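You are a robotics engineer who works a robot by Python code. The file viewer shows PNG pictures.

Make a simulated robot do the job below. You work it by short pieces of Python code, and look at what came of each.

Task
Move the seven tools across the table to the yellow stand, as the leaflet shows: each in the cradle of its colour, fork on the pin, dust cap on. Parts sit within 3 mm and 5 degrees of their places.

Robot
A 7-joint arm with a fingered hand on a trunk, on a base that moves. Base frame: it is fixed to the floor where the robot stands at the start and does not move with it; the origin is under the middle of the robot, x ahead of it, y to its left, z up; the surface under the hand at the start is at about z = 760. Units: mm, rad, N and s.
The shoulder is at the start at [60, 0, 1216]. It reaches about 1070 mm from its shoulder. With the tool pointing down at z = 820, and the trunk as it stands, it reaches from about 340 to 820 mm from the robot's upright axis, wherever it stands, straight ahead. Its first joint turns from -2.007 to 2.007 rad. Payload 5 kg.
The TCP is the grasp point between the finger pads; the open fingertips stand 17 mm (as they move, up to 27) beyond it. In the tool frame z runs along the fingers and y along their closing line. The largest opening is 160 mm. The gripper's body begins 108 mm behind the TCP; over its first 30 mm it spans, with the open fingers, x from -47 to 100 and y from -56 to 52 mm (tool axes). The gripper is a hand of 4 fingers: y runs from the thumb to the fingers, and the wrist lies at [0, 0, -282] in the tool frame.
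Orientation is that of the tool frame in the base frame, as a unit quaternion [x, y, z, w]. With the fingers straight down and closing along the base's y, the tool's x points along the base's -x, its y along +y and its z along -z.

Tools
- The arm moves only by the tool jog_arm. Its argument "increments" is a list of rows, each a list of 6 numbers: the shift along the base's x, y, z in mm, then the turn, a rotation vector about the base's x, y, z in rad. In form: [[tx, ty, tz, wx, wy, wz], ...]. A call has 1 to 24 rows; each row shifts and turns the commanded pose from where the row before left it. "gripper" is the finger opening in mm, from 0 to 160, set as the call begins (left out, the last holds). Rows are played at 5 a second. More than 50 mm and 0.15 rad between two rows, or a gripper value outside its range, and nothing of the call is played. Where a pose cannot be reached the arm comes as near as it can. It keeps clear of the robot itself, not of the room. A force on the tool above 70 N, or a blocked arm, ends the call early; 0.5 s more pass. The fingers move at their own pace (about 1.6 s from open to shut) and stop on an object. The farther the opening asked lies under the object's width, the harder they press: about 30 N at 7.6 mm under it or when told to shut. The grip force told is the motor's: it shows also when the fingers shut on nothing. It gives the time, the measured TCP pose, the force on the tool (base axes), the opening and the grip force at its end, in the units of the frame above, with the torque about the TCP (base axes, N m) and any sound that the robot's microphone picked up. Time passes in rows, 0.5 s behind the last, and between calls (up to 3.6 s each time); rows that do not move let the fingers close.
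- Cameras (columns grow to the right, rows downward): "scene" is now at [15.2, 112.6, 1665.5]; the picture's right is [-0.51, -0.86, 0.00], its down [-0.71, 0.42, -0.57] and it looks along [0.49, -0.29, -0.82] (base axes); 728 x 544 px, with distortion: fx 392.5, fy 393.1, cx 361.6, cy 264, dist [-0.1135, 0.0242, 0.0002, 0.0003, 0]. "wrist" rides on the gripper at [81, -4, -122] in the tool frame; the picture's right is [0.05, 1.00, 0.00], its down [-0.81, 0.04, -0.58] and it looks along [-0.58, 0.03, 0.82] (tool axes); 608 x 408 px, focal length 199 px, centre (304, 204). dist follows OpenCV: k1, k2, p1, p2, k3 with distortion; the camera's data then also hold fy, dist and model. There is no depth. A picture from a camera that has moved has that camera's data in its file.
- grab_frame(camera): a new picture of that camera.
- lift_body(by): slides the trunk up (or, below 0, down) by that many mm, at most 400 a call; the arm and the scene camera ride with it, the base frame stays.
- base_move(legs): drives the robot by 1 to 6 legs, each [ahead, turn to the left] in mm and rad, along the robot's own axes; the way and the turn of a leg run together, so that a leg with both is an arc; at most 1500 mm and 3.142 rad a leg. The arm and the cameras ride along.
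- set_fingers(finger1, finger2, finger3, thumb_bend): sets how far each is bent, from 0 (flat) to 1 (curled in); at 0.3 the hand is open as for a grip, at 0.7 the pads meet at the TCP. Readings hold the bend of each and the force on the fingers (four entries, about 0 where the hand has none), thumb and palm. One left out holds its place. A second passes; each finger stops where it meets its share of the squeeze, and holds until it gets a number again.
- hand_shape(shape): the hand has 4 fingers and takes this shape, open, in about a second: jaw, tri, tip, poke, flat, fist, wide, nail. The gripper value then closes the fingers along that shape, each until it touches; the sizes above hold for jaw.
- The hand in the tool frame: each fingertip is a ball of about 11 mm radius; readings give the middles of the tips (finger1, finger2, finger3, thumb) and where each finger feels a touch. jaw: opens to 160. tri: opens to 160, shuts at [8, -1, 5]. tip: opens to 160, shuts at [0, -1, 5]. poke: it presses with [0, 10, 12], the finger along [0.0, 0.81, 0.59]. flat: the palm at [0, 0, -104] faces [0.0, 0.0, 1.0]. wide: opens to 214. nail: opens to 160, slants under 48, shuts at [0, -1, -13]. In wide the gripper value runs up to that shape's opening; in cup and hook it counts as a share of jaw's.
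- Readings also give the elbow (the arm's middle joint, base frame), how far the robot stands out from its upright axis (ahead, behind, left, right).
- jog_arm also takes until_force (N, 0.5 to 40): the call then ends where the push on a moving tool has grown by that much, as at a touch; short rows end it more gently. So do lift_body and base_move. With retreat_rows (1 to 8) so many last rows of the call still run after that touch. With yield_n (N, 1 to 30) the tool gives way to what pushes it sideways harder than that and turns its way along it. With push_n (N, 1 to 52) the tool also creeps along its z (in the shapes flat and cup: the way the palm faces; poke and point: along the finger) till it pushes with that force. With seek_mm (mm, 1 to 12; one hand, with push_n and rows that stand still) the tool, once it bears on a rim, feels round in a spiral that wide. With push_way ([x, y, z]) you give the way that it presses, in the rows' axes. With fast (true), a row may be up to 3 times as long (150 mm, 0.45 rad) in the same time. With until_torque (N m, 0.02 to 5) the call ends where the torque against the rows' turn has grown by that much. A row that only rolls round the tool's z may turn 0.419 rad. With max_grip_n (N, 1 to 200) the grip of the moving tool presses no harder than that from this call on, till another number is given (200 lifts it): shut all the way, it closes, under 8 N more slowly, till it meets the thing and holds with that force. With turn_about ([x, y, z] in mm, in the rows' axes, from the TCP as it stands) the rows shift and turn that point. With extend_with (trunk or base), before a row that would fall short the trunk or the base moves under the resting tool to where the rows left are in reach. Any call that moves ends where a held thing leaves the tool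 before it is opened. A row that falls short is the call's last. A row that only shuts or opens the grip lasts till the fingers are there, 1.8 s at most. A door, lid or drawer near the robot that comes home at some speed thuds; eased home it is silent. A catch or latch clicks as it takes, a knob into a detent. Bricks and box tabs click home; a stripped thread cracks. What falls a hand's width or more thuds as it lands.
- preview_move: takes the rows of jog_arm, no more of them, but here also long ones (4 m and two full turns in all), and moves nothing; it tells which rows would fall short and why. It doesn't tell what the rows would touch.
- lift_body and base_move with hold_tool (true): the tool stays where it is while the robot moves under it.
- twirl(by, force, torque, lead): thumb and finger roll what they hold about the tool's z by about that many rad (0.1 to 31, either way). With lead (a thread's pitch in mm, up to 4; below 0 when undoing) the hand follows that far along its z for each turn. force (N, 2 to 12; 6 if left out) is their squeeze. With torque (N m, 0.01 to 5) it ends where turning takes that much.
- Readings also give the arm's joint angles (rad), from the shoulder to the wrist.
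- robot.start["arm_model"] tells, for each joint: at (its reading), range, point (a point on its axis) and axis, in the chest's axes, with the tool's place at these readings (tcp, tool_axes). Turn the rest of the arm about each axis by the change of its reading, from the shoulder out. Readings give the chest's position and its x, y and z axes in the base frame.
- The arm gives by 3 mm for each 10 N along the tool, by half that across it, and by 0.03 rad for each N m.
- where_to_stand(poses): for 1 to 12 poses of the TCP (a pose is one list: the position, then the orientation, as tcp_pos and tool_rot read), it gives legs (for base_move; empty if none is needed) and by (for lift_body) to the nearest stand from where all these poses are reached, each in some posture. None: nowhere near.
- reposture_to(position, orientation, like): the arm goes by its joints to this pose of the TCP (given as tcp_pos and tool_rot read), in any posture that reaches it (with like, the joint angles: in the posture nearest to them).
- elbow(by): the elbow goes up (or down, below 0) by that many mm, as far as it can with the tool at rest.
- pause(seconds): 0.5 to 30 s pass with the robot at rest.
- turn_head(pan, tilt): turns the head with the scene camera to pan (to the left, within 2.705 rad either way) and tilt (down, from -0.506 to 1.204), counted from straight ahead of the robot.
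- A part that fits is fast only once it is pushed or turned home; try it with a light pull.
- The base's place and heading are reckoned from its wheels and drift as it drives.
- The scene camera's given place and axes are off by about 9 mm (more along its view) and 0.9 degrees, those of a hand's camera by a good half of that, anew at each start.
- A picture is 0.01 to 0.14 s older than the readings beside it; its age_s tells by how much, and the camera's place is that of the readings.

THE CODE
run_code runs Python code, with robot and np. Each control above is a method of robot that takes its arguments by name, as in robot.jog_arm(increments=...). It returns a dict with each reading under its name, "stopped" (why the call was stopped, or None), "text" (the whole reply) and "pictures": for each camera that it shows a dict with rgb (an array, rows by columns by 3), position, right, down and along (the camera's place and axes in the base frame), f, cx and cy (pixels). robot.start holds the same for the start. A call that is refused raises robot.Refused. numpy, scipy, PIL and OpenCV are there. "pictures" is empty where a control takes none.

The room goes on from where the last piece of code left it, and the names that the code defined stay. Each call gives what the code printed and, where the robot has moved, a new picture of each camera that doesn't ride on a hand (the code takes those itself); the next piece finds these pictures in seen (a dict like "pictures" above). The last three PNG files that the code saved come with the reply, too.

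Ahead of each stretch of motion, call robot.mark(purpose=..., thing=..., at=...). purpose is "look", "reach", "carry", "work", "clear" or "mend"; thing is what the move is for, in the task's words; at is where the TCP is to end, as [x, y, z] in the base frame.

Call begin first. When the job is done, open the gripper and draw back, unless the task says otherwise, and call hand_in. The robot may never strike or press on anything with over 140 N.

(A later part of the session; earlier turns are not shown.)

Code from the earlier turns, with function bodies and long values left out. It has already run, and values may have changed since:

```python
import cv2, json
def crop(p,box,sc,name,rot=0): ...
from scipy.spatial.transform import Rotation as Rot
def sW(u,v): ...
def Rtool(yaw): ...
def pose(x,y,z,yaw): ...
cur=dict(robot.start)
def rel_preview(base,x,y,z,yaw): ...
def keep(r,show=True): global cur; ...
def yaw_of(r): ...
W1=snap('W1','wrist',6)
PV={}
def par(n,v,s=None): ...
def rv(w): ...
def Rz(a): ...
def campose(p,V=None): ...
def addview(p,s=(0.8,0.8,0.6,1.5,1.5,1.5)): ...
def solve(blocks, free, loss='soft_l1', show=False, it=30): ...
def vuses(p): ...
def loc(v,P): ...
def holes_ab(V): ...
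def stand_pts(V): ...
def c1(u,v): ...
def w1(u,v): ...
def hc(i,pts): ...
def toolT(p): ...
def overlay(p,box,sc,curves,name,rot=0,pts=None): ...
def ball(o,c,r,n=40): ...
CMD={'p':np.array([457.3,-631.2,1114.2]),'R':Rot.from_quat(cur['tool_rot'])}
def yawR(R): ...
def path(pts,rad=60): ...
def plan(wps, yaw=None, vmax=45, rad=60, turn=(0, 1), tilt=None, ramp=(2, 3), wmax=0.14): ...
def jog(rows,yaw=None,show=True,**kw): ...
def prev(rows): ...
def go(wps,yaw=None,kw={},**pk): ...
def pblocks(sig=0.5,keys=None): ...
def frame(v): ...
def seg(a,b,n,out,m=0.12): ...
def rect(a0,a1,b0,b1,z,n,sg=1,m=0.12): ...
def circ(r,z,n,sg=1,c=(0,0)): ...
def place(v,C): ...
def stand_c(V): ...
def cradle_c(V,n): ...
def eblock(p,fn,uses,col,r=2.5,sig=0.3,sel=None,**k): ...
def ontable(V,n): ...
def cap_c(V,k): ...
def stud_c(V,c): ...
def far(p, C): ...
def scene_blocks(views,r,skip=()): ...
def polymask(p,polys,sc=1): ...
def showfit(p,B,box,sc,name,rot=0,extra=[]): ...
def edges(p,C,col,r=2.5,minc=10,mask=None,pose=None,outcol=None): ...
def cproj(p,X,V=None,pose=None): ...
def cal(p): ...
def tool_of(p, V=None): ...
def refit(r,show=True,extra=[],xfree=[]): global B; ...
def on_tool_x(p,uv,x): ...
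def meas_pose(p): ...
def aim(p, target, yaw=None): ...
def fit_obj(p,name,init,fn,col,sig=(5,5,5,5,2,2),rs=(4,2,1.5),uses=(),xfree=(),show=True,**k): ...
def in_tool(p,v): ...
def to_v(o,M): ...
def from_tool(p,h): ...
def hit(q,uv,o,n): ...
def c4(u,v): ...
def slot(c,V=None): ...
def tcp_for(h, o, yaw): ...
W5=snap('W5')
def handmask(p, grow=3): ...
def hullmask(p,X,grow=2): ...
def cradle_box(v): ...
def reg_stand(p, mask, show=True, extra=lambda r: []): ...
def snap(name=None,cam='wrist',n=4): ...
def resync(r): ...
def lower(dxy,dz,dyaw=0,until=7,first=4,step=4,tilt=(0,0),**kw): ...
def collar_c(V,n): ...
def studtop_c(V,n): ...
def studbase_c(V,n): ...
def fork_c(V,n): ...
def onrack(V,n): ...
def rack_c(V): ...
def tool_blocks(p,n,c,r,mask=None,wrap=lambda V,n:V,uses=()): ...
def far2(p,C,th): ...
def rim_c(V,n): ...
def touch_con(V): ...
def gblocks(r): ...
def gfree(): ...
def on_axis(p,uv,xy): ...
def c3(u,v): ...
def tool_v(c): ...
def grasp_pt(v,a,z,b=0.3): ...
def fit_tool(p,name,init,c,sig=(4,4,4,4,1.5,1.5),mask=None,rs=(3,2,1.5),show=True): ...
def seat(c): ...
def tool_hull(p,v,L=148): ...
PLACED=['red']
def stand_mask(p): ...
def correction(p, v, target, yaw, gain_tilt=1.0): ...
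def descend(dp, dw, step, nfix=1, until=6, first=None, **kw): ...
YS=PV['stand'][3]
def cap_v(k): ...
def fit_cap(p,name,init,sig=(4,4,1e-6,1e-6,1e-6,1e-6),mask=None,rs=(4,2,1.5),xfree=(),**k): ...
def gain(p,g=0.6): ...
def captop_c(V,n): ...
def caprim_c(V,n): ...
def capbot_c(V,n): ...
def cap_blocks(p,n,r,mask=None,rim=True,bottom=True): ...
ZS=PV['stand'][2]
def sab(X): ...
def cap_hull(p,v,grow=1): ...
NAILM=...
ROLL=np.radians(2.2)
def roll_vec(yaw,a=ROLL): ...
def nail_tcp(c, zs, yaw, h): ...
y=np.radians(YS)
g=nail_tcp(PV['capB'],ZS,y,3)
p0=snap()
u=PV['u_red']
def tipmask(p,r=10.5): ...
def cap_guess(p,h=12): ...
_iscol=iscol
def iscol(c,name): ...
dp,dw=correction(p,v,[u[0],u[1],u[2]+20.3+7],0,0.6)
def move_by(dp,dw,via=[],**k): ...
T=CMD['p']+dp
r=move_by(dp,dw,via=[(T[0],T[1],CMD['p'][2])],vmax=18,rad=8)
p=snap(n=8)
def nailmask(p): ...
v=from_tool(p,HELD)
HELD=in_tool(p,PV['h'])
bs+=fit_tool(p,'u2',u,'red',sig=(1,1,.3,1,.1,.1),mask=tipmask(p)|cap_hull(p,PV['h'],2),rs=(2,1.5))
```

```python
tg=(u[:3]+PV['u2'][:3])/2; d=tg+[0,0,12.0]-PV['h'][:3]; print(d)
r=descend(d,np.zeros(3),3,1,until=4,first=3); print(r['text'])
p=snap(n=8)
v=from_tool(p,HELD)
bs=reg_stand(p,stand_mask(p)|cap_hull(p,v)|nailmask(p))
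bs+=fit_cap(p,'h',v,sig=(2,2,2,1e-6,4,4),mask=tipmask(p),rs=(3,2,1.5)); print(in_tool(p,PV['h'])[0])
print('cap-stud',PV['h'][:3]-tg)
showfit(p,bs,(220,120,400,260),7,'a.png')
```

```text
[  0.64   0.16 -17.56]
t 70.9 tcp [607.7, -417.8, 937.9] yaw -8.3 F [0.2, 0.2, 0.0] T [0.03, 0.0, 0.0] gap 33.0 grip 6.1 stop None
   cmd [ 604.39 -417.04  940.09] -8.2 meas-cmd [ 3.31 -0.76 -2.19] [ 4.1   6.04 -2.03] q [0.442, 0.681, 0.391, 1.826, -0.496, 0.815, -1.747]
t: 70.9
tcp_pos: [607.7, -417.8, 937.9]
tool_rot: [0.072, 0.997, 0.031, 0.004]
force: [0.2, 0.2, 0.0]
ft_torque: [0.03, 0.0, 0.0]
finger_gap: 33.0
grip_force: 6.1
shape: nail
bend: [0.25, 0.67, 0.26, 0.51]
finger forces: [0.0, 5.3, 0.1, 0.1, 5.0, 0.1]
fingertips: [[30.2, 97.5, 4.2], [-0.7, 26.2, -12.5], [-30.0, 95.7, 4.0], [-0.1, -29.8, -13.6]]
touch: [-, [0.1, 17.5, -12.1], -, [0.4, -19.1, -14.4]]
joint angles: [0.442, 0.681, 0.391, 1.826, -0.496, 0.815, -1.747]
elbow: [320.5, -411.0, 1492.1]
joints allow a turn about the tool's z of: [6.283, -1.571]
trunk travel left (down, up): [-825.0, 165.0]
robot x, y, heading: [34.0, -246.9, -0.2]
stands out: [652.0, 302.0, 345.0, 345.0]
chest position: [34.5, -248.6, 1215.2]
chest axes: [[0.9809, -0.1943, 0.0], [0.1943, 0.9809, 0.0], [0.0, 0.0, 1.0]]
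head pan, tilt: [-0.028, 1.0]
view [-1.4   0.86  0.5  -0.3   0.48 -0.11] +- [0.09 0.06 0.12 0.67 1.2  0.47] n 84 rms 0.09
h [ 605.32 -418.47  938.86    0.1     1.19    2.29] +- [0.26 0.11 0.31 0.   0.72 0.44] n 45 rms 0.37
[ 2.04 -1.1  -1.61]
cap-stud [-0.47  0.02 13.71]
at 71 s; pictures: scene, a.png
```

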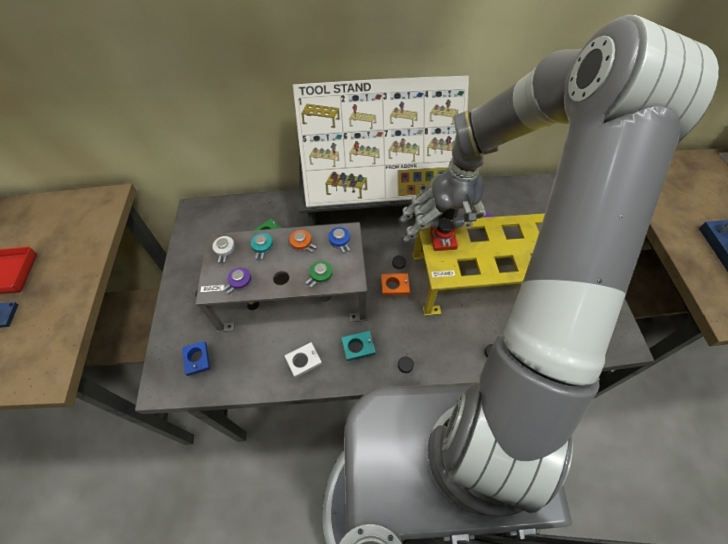

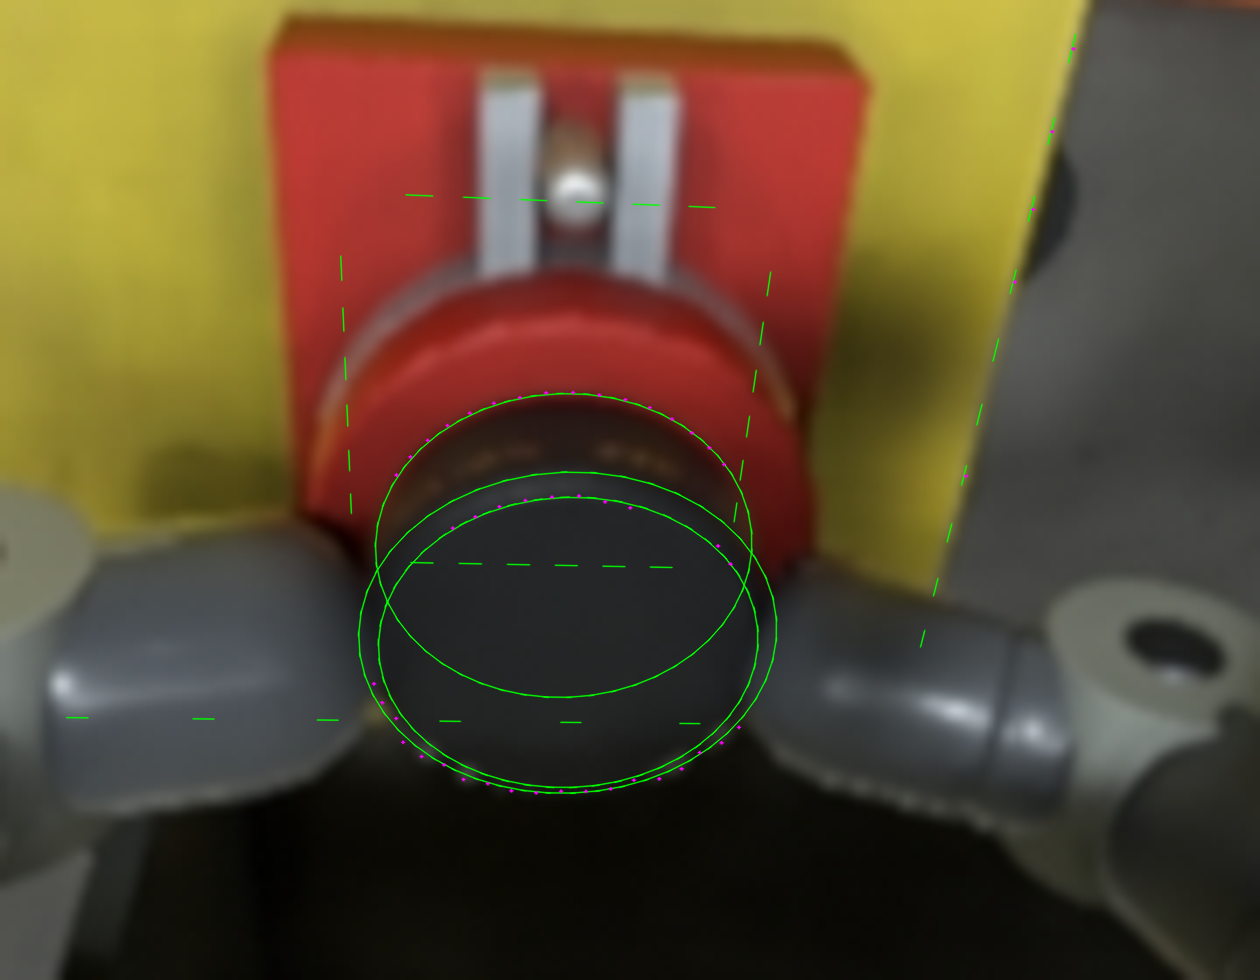

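```python
r=jog([[0,0,-2.0,0,0,0]]); print(r['touch'],r['finger forces'])
robot.mark(purpose='clear',thing='dust cap on the red tool',at=list(CMD['p']+[0,0,40]))
r=jog([[0]*6,[0]*6,[0,0,4,0,0,0],[0,0,10,0,0,0],[0,0,14,0,0,0],[0,0,12,0,0,0]],gripper=47,max_grip_n=200); print(r['fingertips'])
p=snap(n=8)
v=np.array([tg[0],tg[1],tg[2]+12.5,0,0,0])
bs=reg_stand(p,stand_mask(p)|cap_hull(p,v)|nailmask(p))
bs+=fit_cap(p,'h',v,sig=(2,2,2,1e-6,4,4),mask=tipmask(p),rs=(3,2,1.5))
bs+=fit_tool(p,'u2',u,'red',sig=(1,1,.3,1,.1,.1),mask=tipmask(p)|cap_hull(p,PV['h'],2),rs=(2,1.5))
print('cap-stud',PV['h'][:3]-PV['u2'][:3],'cap-slot',PV['h'][:3]-slot('red'))
showfit(p,bs,(220,100,400,240),7,'a.png')
```

```text
t 71.4 tcp [608.1, -416.6, 935.4] yaw -8.2 F [-0.8, 0.3, 3.9] T [-0.06, 0.04, -0.05] gap 33.3 grip 6.0 stop None
   cmd [ 604.39 -417.04  938.09] -8.2 meas-cmd [ 3.71  0.44 -2.69] [ 4.08  5.98 -0.03] q [0.44, 0.684, 0.389, 1.826, -0.496, 0.812, -1.745]
[None, [-0.2, 17.9, -12.9], None, [0.2, -19.1, -13.9]] [0.0, 6.3, 0.0, 0.0, 5.6, 0.1]
t 73.9 tcp [607.1, -416.5, 975.2] yaw -8.3 F [-0.2, -0.3, -0.3] T [0.0, 0.0, -0.01] gap 48.2 grip 0.0 stop None
   cmd [ 604.39 -417.04  978.09] -8.2 meas-cmd [ 2.71  0.54 -2.89] [ 4.1   6.04 -2.03] q [0.461, 0.614, 0.415, 1.822, -0.485, 0.895, -1.791]
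[[30.4, 124.1, -13.7], [0.1, 33.6, -12.6], [-30.4, 122.2, -12.4], [-0.1, -36.3, -13.2]]
view [ 0.07  0.31  1.36 -0.74 -0.52  0.23] +- [0.13 0.08 0.14 0.67 1.18 0.46] n 109 rms 0.09
h [ 606.89 -418.38  935.9     0.      0.01   -2.28] +- [0.24 0.16 0.36 0.   0.92 0.64] n 48 rms 0.29
u2 [ 605.71 -418.88  925.24   -8.33    0.23    0.1 ] +- [0.14 0.15 0.29 0.25 0.1  0.1 ] n 38 rms 0.47
cap-stud [ 1.18  0.5  10.66] cap-slot [-0.46  0.2  34.68]
at 74 s; pictures: scene, a.png
```

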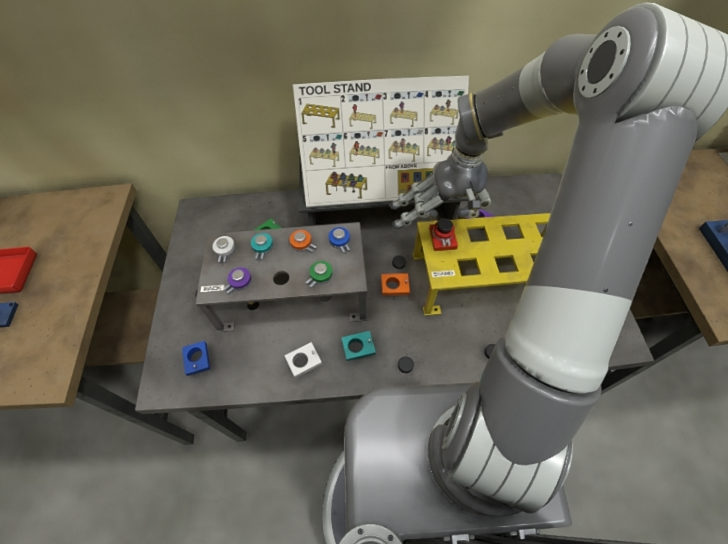

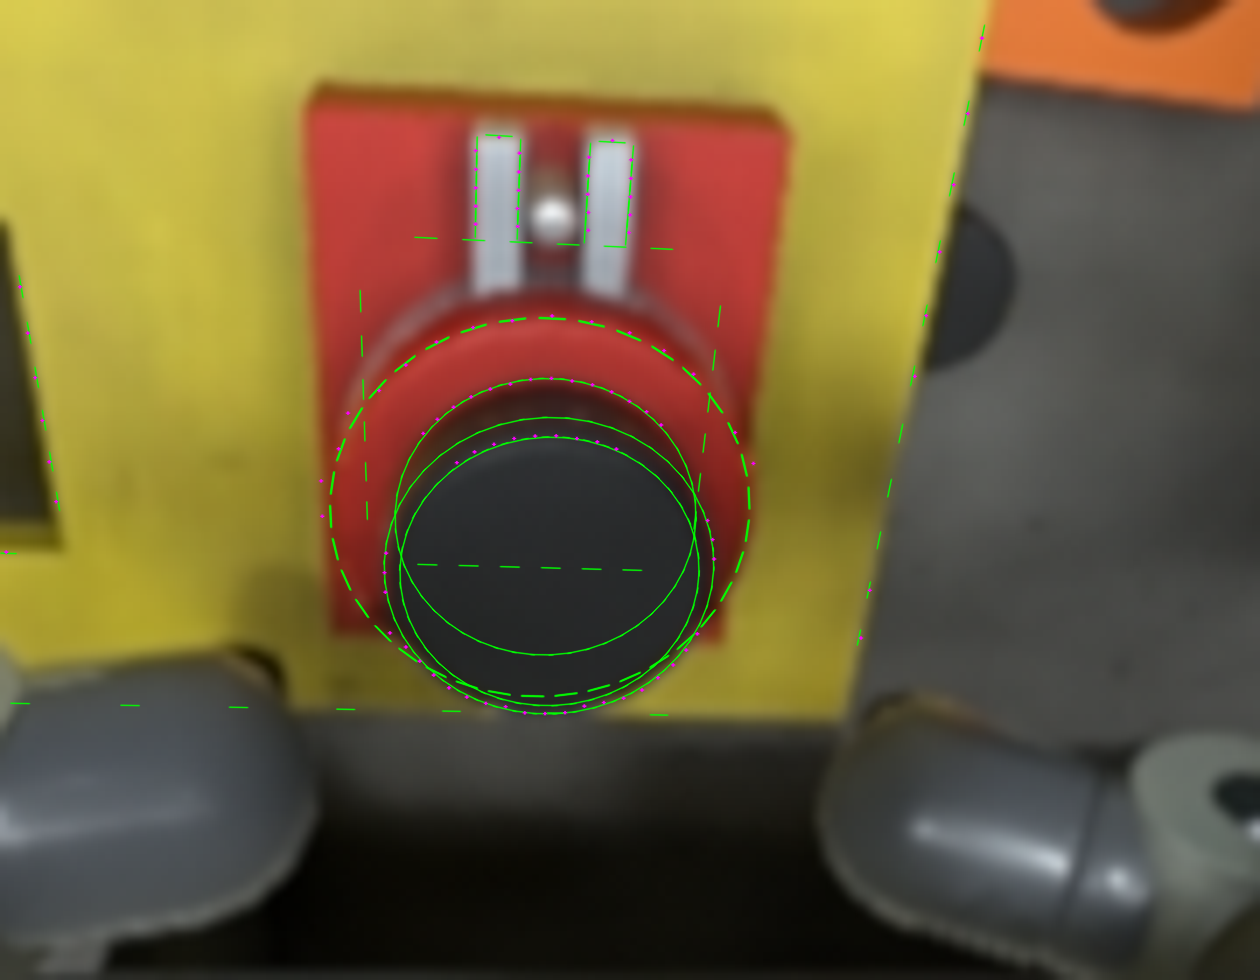

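```python
CMD['p']=CMD['p']+[2.0,0,-2.3]; CMD['R']=Rot.from_rotvec([.003,.004,-.0015])*CMD['R']; CMD['yaw']=yawR(CMD['R'])
def cr_v(c): v=PV['c_'+c].copy(); v[2]=PV['zc'][0]; return v
def near(y): return CMD['yaw']+(y-CMD['yaw']+np.pi)%(2*np.pi)-np.pi
def see_cradle(p,c):
    bs=[fit_obj(p,'h',cr_v(c),cradle_c,c,sig=(4,4,1,3,.05,.05),mask=handmask(p,1),rs=(5,2,1.5))]
    print('  vs map',PV['h'][:4]-cr_v(c)[:4]); return bs
c='blue'; g=grasp_pt(cr_v(c),-7,845)
robot.mark(purpose='reach',thing='blue cradle',at=[g[0],g[1],786])
r=robot.hand_shape(shape='jaw'); keep(r)
r=go([CMD['p']+[-20,30,35],(g[0]-15,g[1]-60,1010),(g[0],g[1],960),g],yaw=np.radians(cr_v(c)[3]),rad=[25,70,40],turn=(0.05,0.8),kw=dict(gripper=80))
p=snap(); bs=see_cradle(p,c)
showfit(p,bs,(120,60,500,300),3.5,'a.png')
```

```text
t 74.8 tcp [607.1, -416.5, 974.8] yaw -8.3 F [0.5, 0.8, 0.6] T [0.0, 0.0, 0.01] gap 159.6 grip 0.2 stop None
t 79.5 tcp [478.2, 238.4, 842.8] yaw 6.2 F [-0.6, -0.9, 0.1] T [-0.01, -0.01, -0.02] gap 79.1 grip 0.0 stop None
   cmd [477.78 239.76 845.  ] 6.1 meas-cmd [ 0.42 -1.36 -2.2 ] [-6.31  5.67  0.7 ] q [-0.824, 1.042, 0.435, 1.438, -0.782, 0.92, -0.66]
h [483.28 240.48 786.04   6.14   0.     0.  ] +- [0.11 0.06 0.24 0.17 0.05 0.05] n 62 rms 0.15
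  vs map [-1.49  0.27 -0.17 -0.  ]
at 80 s; pictures: scene, a.png
```

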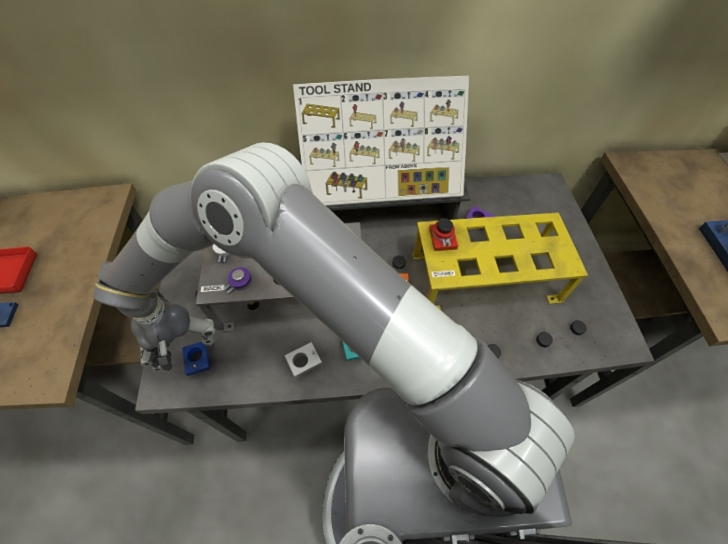

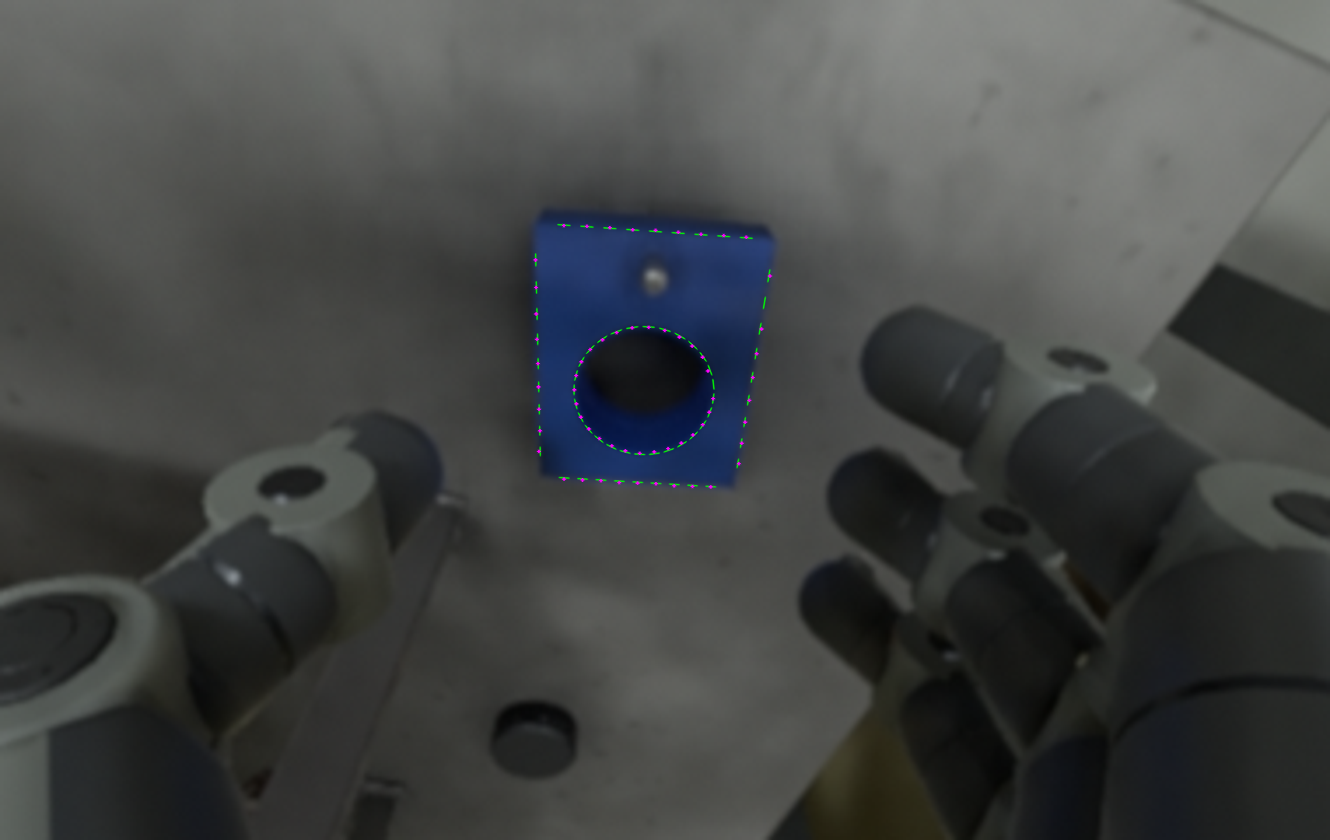

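```python
def grip_cradle(p,c,a=-7,yaw_off=0,dz=-0.5,gap=72):
    v=PV['h'].copy(); g=grasp_pt(v,a,v[2]+dz)
    r=go([aim(p,g)],yaw=near(np.radians(v[3]+yaw_off)),vmax=22,kw=dict(gripper=gap))
    r=jog([[0]*6],gripper=48); print('  touch',r.get('touch'),r['finger forces'])
    p=snap(); b=fit_obj(p,'h',v,cradle_c,c); h=in_tool(p,PV['h']); print('  held',h[0])
    return p,h,[b]
def hover_cradle(c,via,rad,turn=(0.1,0.85),up=13,tilt=None,**k):
    global HELD
    T,y=tcp_for(HELD,slot(c)+[0,0,25+up],YS)
    robot.mark(purpose='carry',thing=c+' cradle',at=list(T-[0,0,up+7]))
    r=go(list(via)+[(T[0],T[1],1005),T],yaw=y,rad=list(rad)+[45],turn=turn,**k); print('  touch',r.get('touch'))
    return look_cradle(c)
def look_cradle(c):
    global HELD
    p=snap(); v=from_tool(p,HELD); bs=reg_stand(p,stand_mask(p)|hullmask(p,cradle_box(v)))
    bs.append(fit_obj(p,'h',from_tool(p,HELD),cradle_c,c)); HELD=in_tool(p,PV['h'])
    print('  held',HELD[0],'plug-slot',loc(PV['h'],[0,0,-22])-slot(c),'yaw',PV['h'][3]-YS)
    return p,bs
p,HELD,bs=grip_cradle(p,c)
assert sum(t is not None for t in cur['touch'])>=3 and abs(HELD[0][2])<3
p,bs=hover_cradle(c,[(CMD['p'][0],CMD['p'][1],1005)],[90])
showfit(p,bs,(120,60,500,300),3.5,'a.png')
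```

```text
t 80.8 tcp [476.8, 240.6, 786.5] yaw 6.2 F [0.1, 0.1, 0.1] T [0.02, 0.0, -0.03] gap 71.5 grip 0.1 stop None
   cmd [476.12 241.   787.68] 6.1 meas-cmd [ 0.68 -0.4  -1.18] [-6.31  5.67  0.76] q [-0.85, 1.148, 0.405, 1.389, -0.792, 0.848, -0.623]
t 82.1 tcp [477.0, 240.7, 786.2] yaw 6.2 F [-0.7, -0.2, 0.7] T [0.0, -0.01, 0.01] gap 52.7 grip 22.1 stop None
   cmd [476.12 241.   787.68] 6.1 meas-cmd [ 0.88 -0.3  -1.48] [-6.2   3.67  0.76] q [-0.85, 1.148, 0.405, 1.389, -0.792, 0.848, -0.623]
  touch [[29.5, 28.5, 5.3], [-0.1, 28.9, 5.4], [-29.8, 29.3, 6.0], [0.9, -29.4, 3.0]] [7.9, 8.4, 7.9, 0.1, 24.4, 0.1]
h [483.52 241.76 786.03   5.95  -0.33  -0.03] +- [0.17 0.07 0.24 0.19 0.6  0.29] n 37 rms 0.27
  held [-6.42 -0.01  0.22]
t 85.3 tcp [528.3, -100.7, 1003.7] yaw -2.1 F [-0.3, -0.4, -0.8] T [-0.02, -0.01, 0.0] gap 52.6 grip 18.1 stop None
   cmd [ 526.86 -100.95 1005.  ] -2.0 meas-cmd [ 1.44  0.25 -1.3 ] [-5.96  2.1  -1.63] q [-0.103, 0.428, 0.517, 2.059, -0.539, 0.857, -1.134]
t 88.1 tcp [588.6, -511.2, 937.5] yaw -7.7 F [-0.1, -0.4, -1.2] T [0.03, -0.03, -0.02] gap 52.6 grip 17.0 stop None
   cmd [ 587.67 -510.79  939.44] -7.9 meas-cmd [ 0.93 -0.41 -1.94] [-3.99  0.28  3.78] q [0.522, 0.696, 0.323, 1.772, -0.538, 0.845, -1.883]
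  touch [[30.2, 29.2, 6.6], [0.1, 29.1, 7.3], [-29.7, 29.2, 6.7], [-0.1, -28.9, 3.4]]
view [-0.62  1.81 -0.26 -0.5   0.46 -0.76] +- [0.06 0.05 0.06 0.32 0.83 0.34] n 110 rms 0.09
h [ 595.53 -512.44  937.49   -7.88   -0.26   -0.17] +- [0.12 0.05 0.19 0.17 0.38 0.23] n 54 rms 0.24
  held [-6.8  -0.3   0.45] plug-slot [ 1.56 -0.85 14.28] yaw 0.26436674826792306
at 88 s; pictures: scene, a.png
```

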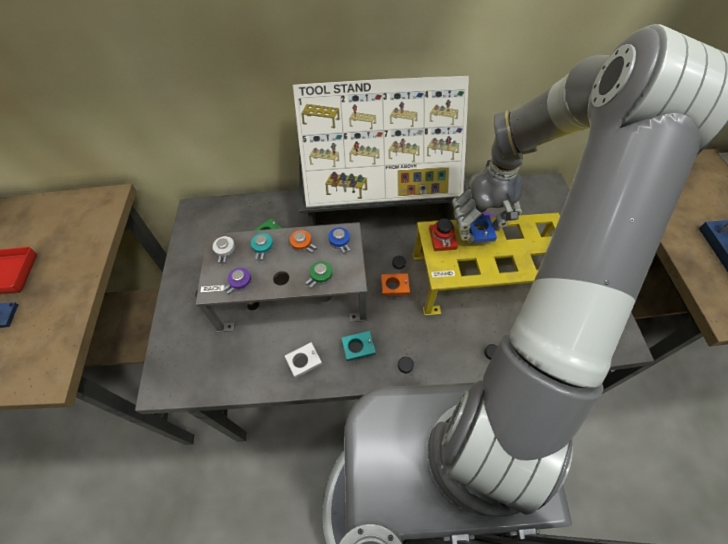

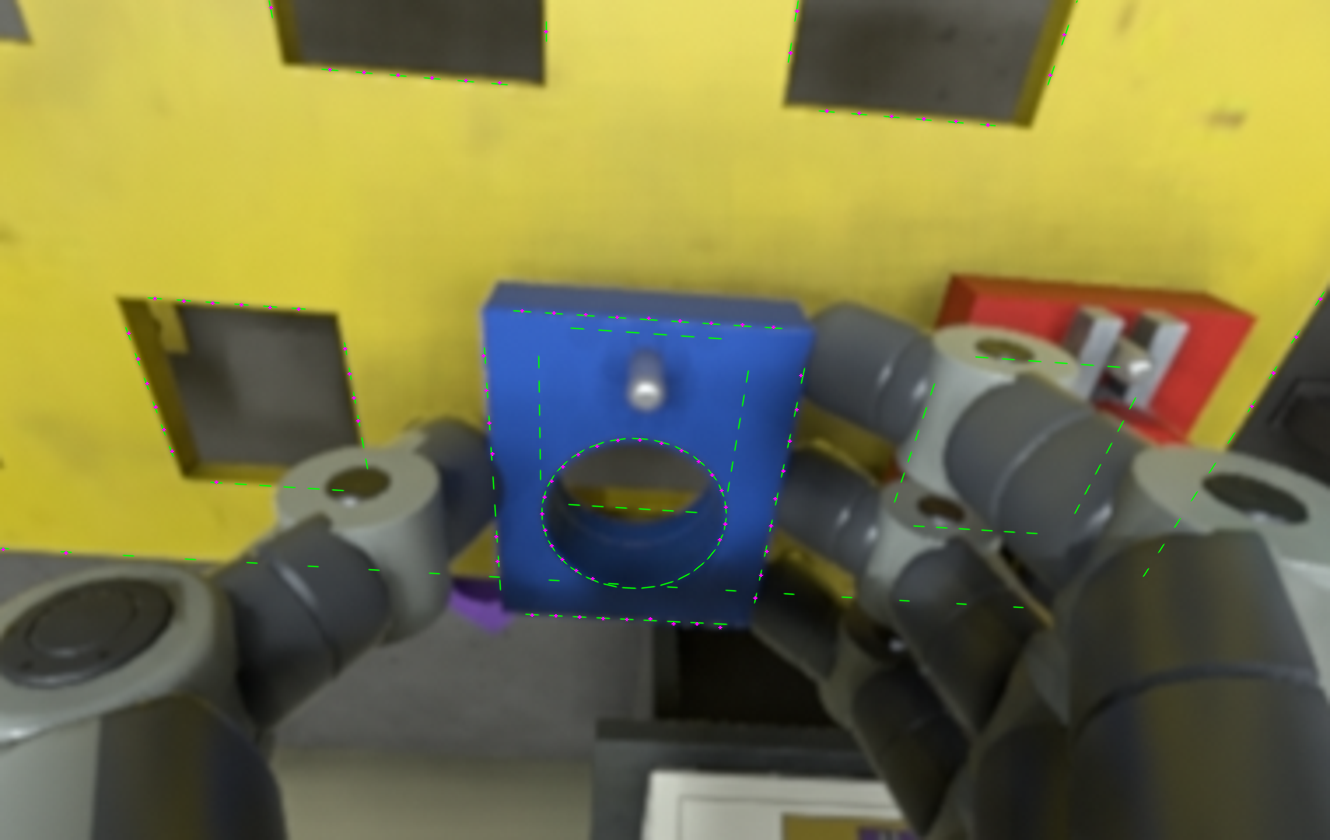

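```python
def seat_cradle(p,c,gap=65,touch_z=18.3):
    v=PV['h']; d=slot(c)-loc(v,[0,0,-22]); t,R=tool_of(p)
    dz=min(t[2]-ZS-touch_z,v[2]-ZS-16.2)
    r=descend(np.array([d[0],d[1],-dz]),np.array([0,0,np.radians(YS-v[3])]),4,1,until=7,first=4)
    p,bs=look_cradle(c); h=PV['h'][2]-ZS
    if h>22.5: raise RuntimeError('cradle not in its hole: %.1f'%h)
    robot.mark(purpose='clear',thing=c+' cradle',at=list(CMD['p']+[0,0,40]))
    r=jog([[0]*6,[0]*6],gripper=gap)
    p=snap(); v=[*(slot(c)+[0,0,16.3]),YS,0,0]; bs=reg_stand(p,stand_mask(p)|hullmask(p,cradle_box(v)))
    bs.append(fit_obj(p,'k_'+c,v,cradle_c,c,sig=(3,3,3,3,.5,.5),mask=tipmask(p,9))); print('  seated',PV['k_'+c][:3]-slot(c),PV['k_'+c][3]-YS)
    PLACED.append(c)
    return p,bs
def go(wps,yaw=None,kw={},**pk):
    pk.setdefault('vmax',48); kw=dict(kw)
    rows,y1=plan(wps,yaw,**pk)
    while len(rows)>24 and pk['vmax']>=40 and pk['vmax']<75:
        pk['vmax']+=2; pk['wmax']=pk.get('wmax',.14)+.006; rows,y1=plan(wps,yaw,**pk)
    if np.linalg.norm(rows[:,:3],axis=1).max()>49.9 or np.linalg.norm(rows[:,3:],axis=1).max()>.149: kw['fast']=True
    t=prev(rows)
    if 'every row' not in t and 'extend_with' not in kw: raise RuntimeError(t)
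    for part in np.array_split(rows,int(np.ceil(len(rows)/24))):
        r=jog(part,**kw)
        if r['stopped']: resync(r); raise RuntimeError('stopped '+str(r['stopped']))
    return r
def hover_tool(c,z=982,clear=1003,**k):
    g=grasp_pt(tool_v(c),0,z,b=-2)
    robot.mark(purpose='reach',thing=c+' tool',at=[g[0],g[1],938])
    r=go([(CMD['p'][0],CMD['p'][1],clear+8),(g[0],g[1],clear+8),g],yaw=near(np.radians(tool_v(c)[3])),rad=[40,25],turn=(0.17,0.92),**k)
    p=snap(); bs=fit_tool(p,'h',tool_v(c),c,sig=(4,4,1,3,.05,.05),mask=tipmask(p),rs=(4,2,1.5)); print('  vs map',PV['h'][:4]-tool_v(c)[:4])
    return p,bs
p,bs=seat_cradle(p,c); showfit(p,bs,(120,60,500,300),3.5,'a.png')
assert abs(PV['k_'+c][2]-ZS-16.3)<1.2
p,bs=hover_tool(c); showfit(p,bs,(120,60,500,300),3.5,'b.png')
```

```text
t 89.8 tcp [588.1, -510.1, 926.4] yaw -8.1 F [-0.7, 0.4, 1.5] T [0.06, 0.0, 0.01] gap 52.6 grip 17.7 stop stopped in row 6: the force on the tool changed by as much as was asked; the commanded pose now lies on the row's line, as far along as the tool got
t: 89.8
tcp_pos: [588.1, -510.1, 926.4]
tool_rot: [0.071, 0.997, -0.001, 0.0]
force: [-0.7, 0.4, 1.5]
ft_torque: [0.06, 0.0, 0.01]
finger_gap: 52.6
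grip_force: 17.7
shape: jaw
bend: [0.57, 0.57, 0.57, 0.57]
finger forces: [6.2, 6.3, 6.2, 0.1, 18.9, 0.1]
fingertips: [[30.1, 37.1, 5.2], [0.1, 36.9, 6.5], [-30.2, 37.4, 5.9], [0.4, -39.3, 4.2]]
touch: [[30.0, 29.2, 6.5], [-0.6, 28.6, 6.3], [-30.4, 28.5, 5.9], [-0.2, -29.4, 3.4]]
joint angles: [0.517, 0.714, 0.316, 1.775, -0.536, 0.817, -1.861]
elbow: [315.1, -436.9, 1485.2]
joints allow a turn about the tool's z of: [6.283, -1.396]
trunk travel left (down, up): [-825.0, 165.0]
robot x, y, heading: [34.0, -246.9, -0.2]
stands out: [648.0, 302.0, 345.0, 345.0]
chest position: [35.0, -249.2, 1215.5]
chest axes: [[0.9809, -0.1943, 0.0001], [0.1943, 0.9809, 0.0], [-0.0001, 0.0, 1.0]]
head pan, tilt: [-0.028, 1.0]
stopped in row 6: the force on the tool changed by as much as was asked; the commanded pose now lies on the row's line, as far along as the tool got
   cmd [ 586.11 -509.94  920.98] -8.2 meas-cmd [ 1.99 -0.16  5.42] [-2.    0.14  0.27] q [0.517, 0.714, 0.316, 1.775, -0.536, 0.817, -1.861]
view [-0.49 -0.04  0.11 -0.28  1.44  0.32] +- [0.05 0.05 0.06 0.3  0.85 0.33] n 103 rms 0.10
h [ 594.33 -511.29  925.84   -8.28    0.56   -0.54] +- [0.12 0.05 0.18 0.16 0.38 0.23] n 52 rms 0.22
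  held [-6.9  -0.63  0.35] plug-slot [0.51 0.61 2.63] yaw -0.1402007631153932
Traceback (most recent call last):
  File "code49", line 32, in <module>
    p,bs=seat_cradle(p,c); showfit(p,bs,(120,60,500,300),3.5,'a.png')
         ~~~~~~~~~~~^^^^^
  File "code49", line 7, in seat_cradle
    if h>22.5: raise RuntimeError('cradle not in its hole: %.1f'%h)
               ^^^^^^^^^^^^^^^^^^^^^^^^^^^^^^^^^^^^^^^^^^^^^^^^^^^^
RuntimeError: cradle not in its hole: 24.6
at 90 s; pictures: scene
```

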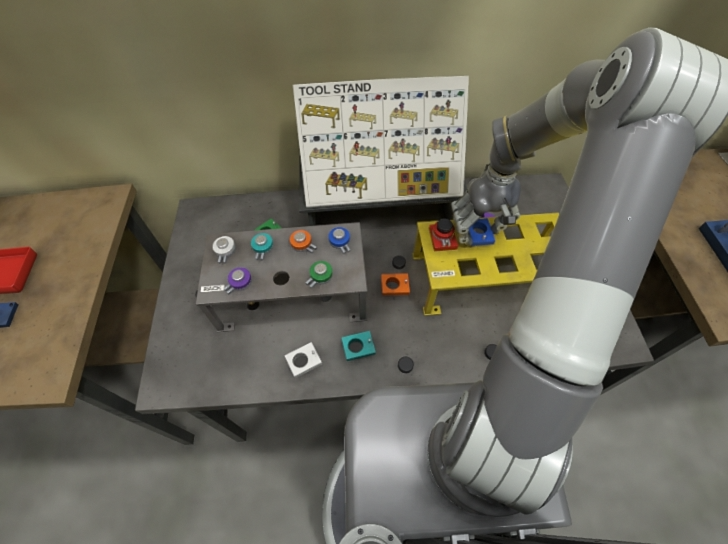

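```python
CMD['p']=np.array([586.11,-509.94,cur['tcp_pos'][2]+1.5])
robot.mark(purpose='mend',thing='blue cradle on the rim of its hole',at=[587,-511,919.5])
r=jog([[-1.2,-0.9,0.3,0,0,0],[0,0,-1,0,0,0],[0,0,-2,0,0,0],[0,0,-2,0,0,0],[0,0,-1.5,0,0,0],[0,0,-.8,0,0,0]],until_force=7)
p,bs=look_cradle(c); print(PV['h'][2]-ZS,cur['touch'])
showfit(p,bs,(120,60,500,300),3.5,'a.png')
```

```text
t 91.3 tcp [588.5, -510.9, 919.3] yaw -8.1 F [-0.6, 0.9, 0.2] T [-0.01, -0.01, 0.03] gap 52.6 grip 17.6 stop None
   cmd [ 584.91 -510.84  920.9 ] -8.2 meas-cmd [ 3.59 -0.06 -1.6 ] [-3.99  0.28  0.27] q [0.513, 0.726, 0.311, 1.777, -0.538, 0.801, -1.852]
view [-0.22 -0.37  0.18 -0.24 -0.38  0.4 ] +- [0.04 0.05 0.05 0.29 0.85 0.32] n 99 rms 0.10
h [ 593.48 -511.83  918.52   -8.29   -0.08   -0.32] +- [0.12 0.05 0.18 0.16 0.37 0.22] n 52 rms 0.18
  held [-6.88 -0.54  0.49] plug-slot [-0.43 -0.17 -4.7 ] yaw -0.1502037166802257
17.298342887607646 [[30.2, 29.0, 5.9], [0.7, 29.6, 6.8], [-29.7, 29.5, 5.9], [-0.3, -28.9, 3.4]]
at 91 s; pictures: scene, a.png
```

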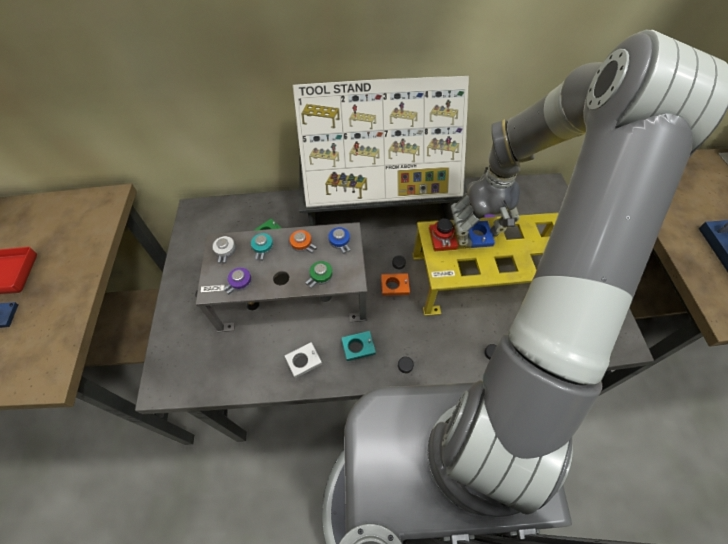

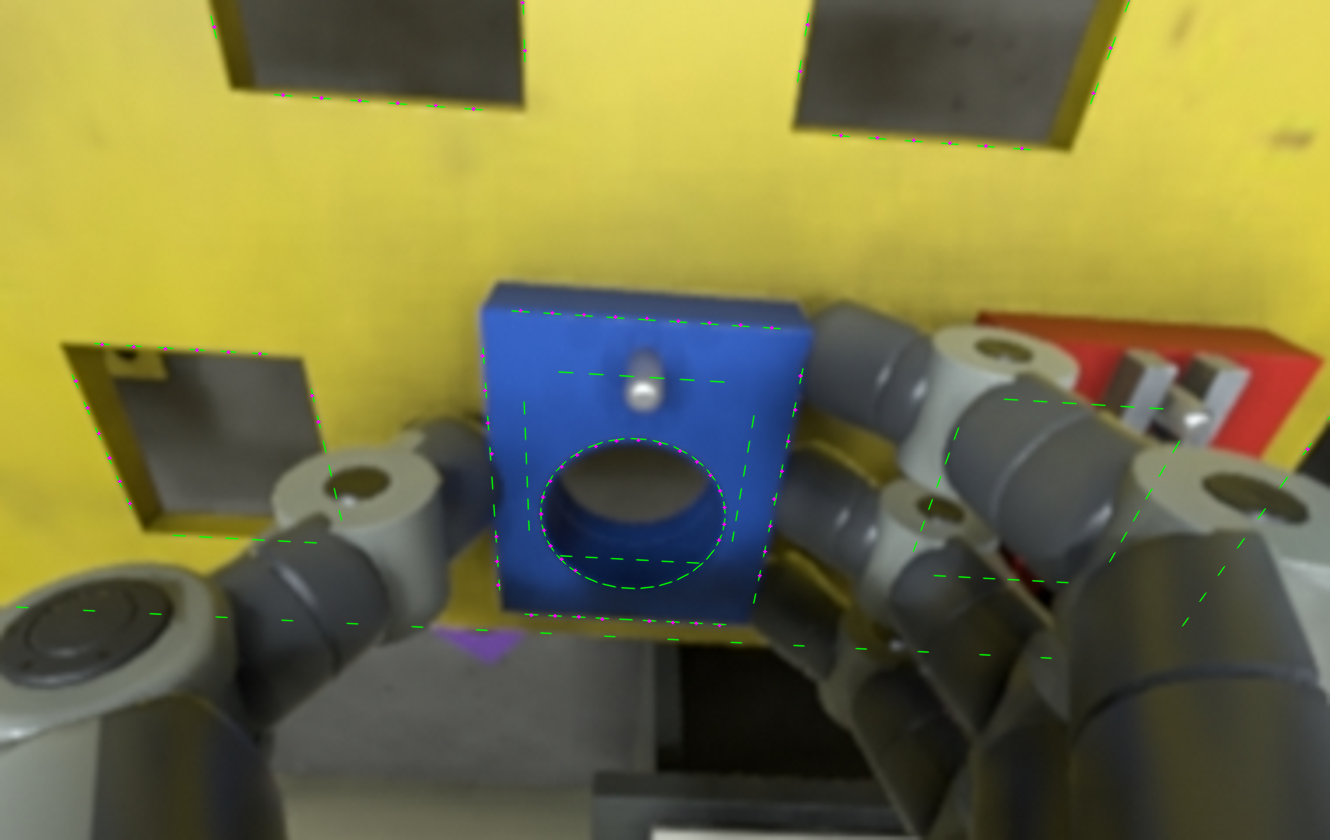

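```python
CMD['p'][0]+=1.5
BIAS=np.array([-0.55,-0.3,0])
def free_cradle(c,gap=65):
    robot.mark(purpose='clear',thing=c+' cradle',at=list(CMD['p']+[0,0,40]))
    r=jog([[0]*6,[0]*6],gripper=gap)
    p=snap(); v=[*(slot(c)+[0,0,16.3]),YS,0,0]; bs=reg_stand(p,stand_mask(p)|hullmask(p,cradle_box(v)))
    bs.append(fit_obj(p,'k_'+c,v,cradle_c,c,sig=(3,3,3,3,.5,.5),mask=tipmask(p,9))); print('  seated',PV['k_'+c][:3]-slot(c),PV['k_'+c][3]-YS)
    if c not in PLACED: PLACED.append(c)
    assert abs(PV['k_'+c][2]-ZS-16.3)<1.2
    return p,bs
def seat_cradle(p,c,touch_z=18.3):
    v=PV['h']; d=slot(c)+BIAS-loc(v,[0,0,-22]); t,R=tool_of(p)
    dz=min(t[2]-ZS-touch_z,v[2]-ZS-16.5)
    r=descend(np.array([d[0],d[1],-dz]),np.array([0,0,np.radians(YS-v[3])]),3.5,1,until=6,first=1.5)
    p,bs=look_cradle(c); h=PV['h'][2]-ZS; print('  height',h)
    if h>22.5: raise RuntimeError('cradle not in its hole: %.1f'%h)
    return p,bs
p,bs=free_cradle(c); showfit(p,bs,(120,60,500,300),3.5,'a.png')
p,bs=hover_tool(c); showfit(p,bs,(120,60,500,300),3.5,'b.png')
```

```text
t 92.8 tcp [587.4, -511.8, 918.6] yaw -8.1 F [-0.9, -2.9, 1.6] T [0.11, 0.0, 0.03] gap 65.7 grip 0.0 stop None
   cmd [ 586.41 -510.84  920.9 ] -8.2 meas-cmd [ 0.99 -0.96 -2.3 ] [-0.    0.    0.27] q [0.517, 0.728, 0.312, 1.775, -0.538, 0.801, -1.855]
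view [-1.53  0.62  0.17 -1.73  2.04 -0.65] +- [0.04 0.05 0.05 0.29 0.83 0.32] n 100 rms 0.11
k_blue [ 593.32 -512.14  917.44   -8.06   -0.15    0.04] +- [0.11 0.05 0.17 0.14 0.29 0.19] n 54 rms 0.11
  seated [-0.71 -0.46 16.23] 0.08814349209772132
t 95.7 tcp [644.1, -165.5, 978.9] yaw 13.6 F [1.1, -0.1, -0.4] T [0.01, 0.02, -0.02] gap 65.6 grip 0.2 stop None
   cmd [ 644.25 -165.47  982.  ] 13.5 meas-cmd [-0.15 -0.03 -3.1 ] [-4.21  1.52  1.07] q [-0.012, 0.66, 0.469, 1.749, -0.649, 0.97, -1.592]
h [ 643.97 -162.89  924.9    13.04   -0.      0.01] +- [0.16 0.08 0.29 0.14 0.05 0.05] n 73 rms 0.38
  vs map [ 0.18  0.63 -0.03 -0.46]
at 96 s; pictures: scene, a.png, b.png
```

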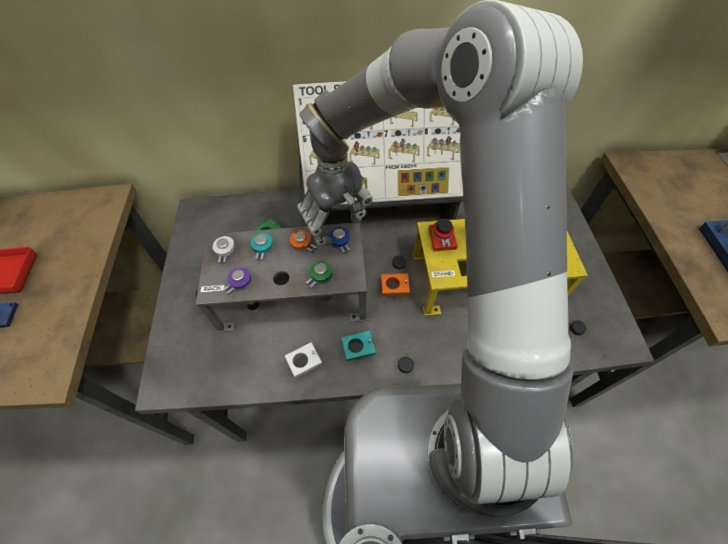

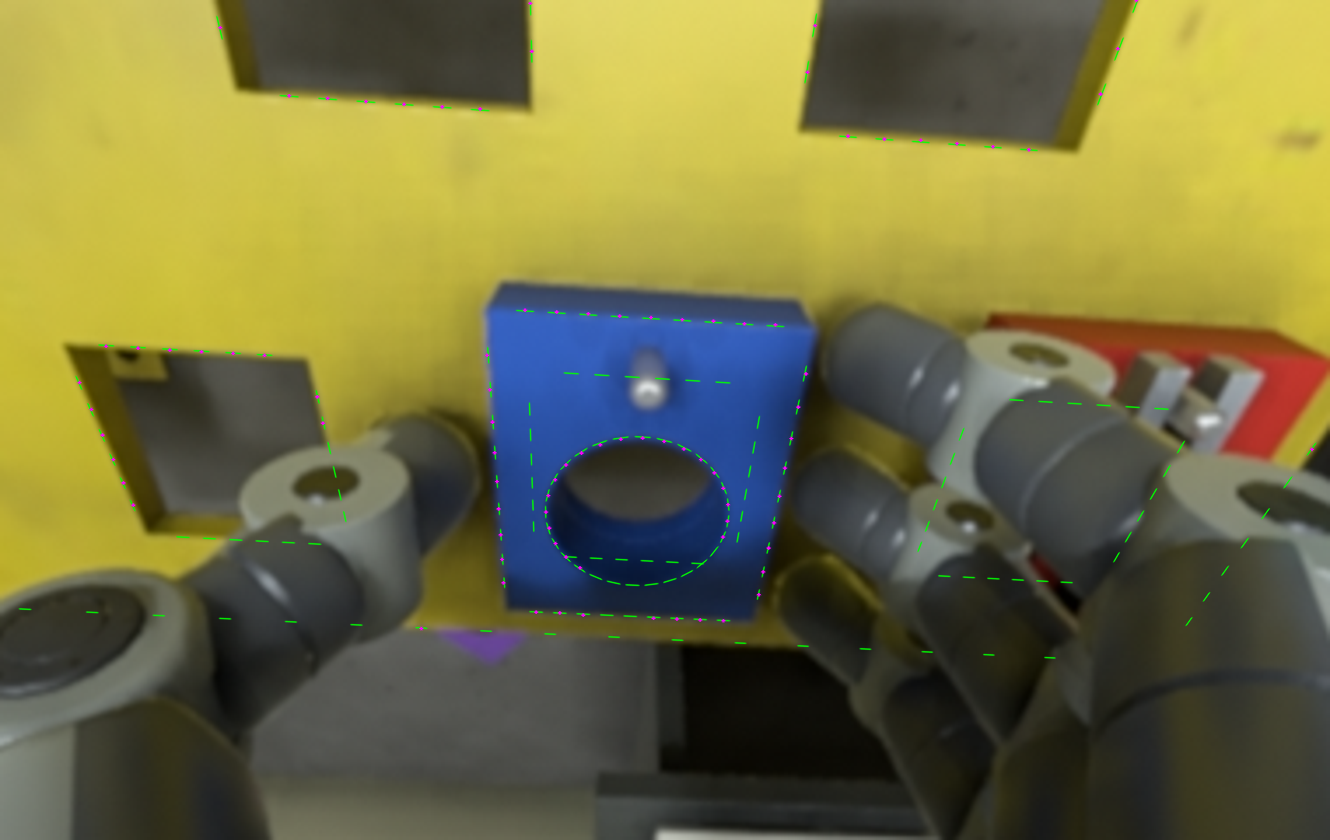

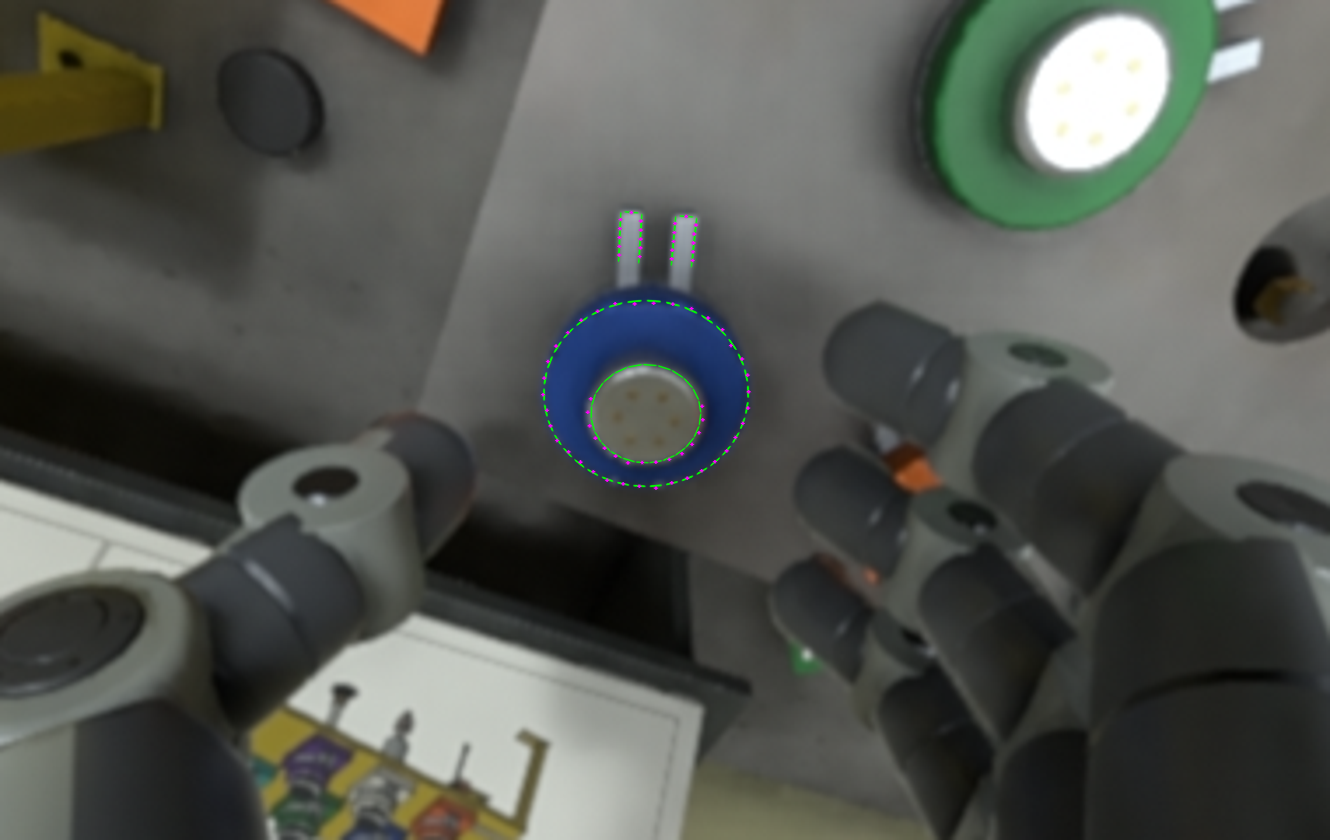

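```python
crop(gain(W5),(480,140,570,215),12,'a.png'); crop(gain(W1),(495,155,570,205),14,'b.png')
for q,uv in ((W5,w1(1108,352)),(W1,w1(1133,377))): print(on_axis(q,uv,PV['t_blue'][:2]))
def grip_tool(p,c,z=13.0):
    v=PV['h'].copy(); g=grasp_pt(v,0,v[2]+z,b=-3)
    r=go([aim(p,g)],yaw=near(np.radians(v[3])),vmax=16)
    r=jog([[0]*6],gripper=33); print('  touch',r.get('touch'),r['finger forces'],r['mean force'])
    p=snap(); bs=fit_tool(p,'h',v,c,mask=tipmask(p,8)); h=in_tool(p,PV['h']); print('  held',h[0],'moved',PV['h'][:3]-v[:3])
    return p,h,bs,v[:2]-PV['h'][:2]
p,HELD,bs,d=grip_tool(p,c); showfit(p,bs,(220,110,400,250),6,'c.png')
```

```text
[ 643.89 -163.58  806.66]
[ 644.45 -163.91  809.9 ]
t 96.8 tcp [644.7, -166.5, 938.2] yaw 13.6 F [-0.1, 0.3, 0.3] T [0.0, 0.01, 0.01] gap 65.6 grip 0.1 stop None
   cmd [ 644.58 -166.89  941.1 ] 13.0 meas-cmd [ 0.12  0.39 -2.9 ] [-4.2   1.53  9.04] q [-0.028, 0.73, 0.442, 1.752, -0.665, 0.887, -1.543]
t 98.1 tcp [644.9, -166.9, 938.2] yaw 12.9 F [0.0, -1.2, 0.7] T [0.05, 0.02, -0.01] gap 41.2 grip 29.9 stop None
   cmd [ 644.58 -166.89  941.1 ] 13.0 meas-cmd [ 0.32 -0.01 -2.9 ] [-4.2   1.53 -3.11] q [-0.028, 0.728, 0.442, 1.752, -0.661, 0.885, -1.536]
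  touch [[23.0, 19.0, 4.0], [1.2, 31.9, 6.2], [-22.8, 16.0, 2.5], [0.8, -20.1, 3.2]] [4.7, 15.8, 2.4, 0.0, 23.6, 0.0] [0.28, -0.17, -0.17]
h [ 643.07 -161.29  925.76   12.84   -1.23   -0.09] +- [0.22 0.16 0.29 0.25 0.62 0.48] n 48 rms 0.48
  held [ 0.66  5.57 11.84] moved [-0.89  1.6   0.86]
at 98 s; pictures: scene, a.png, b.png, c.png
```

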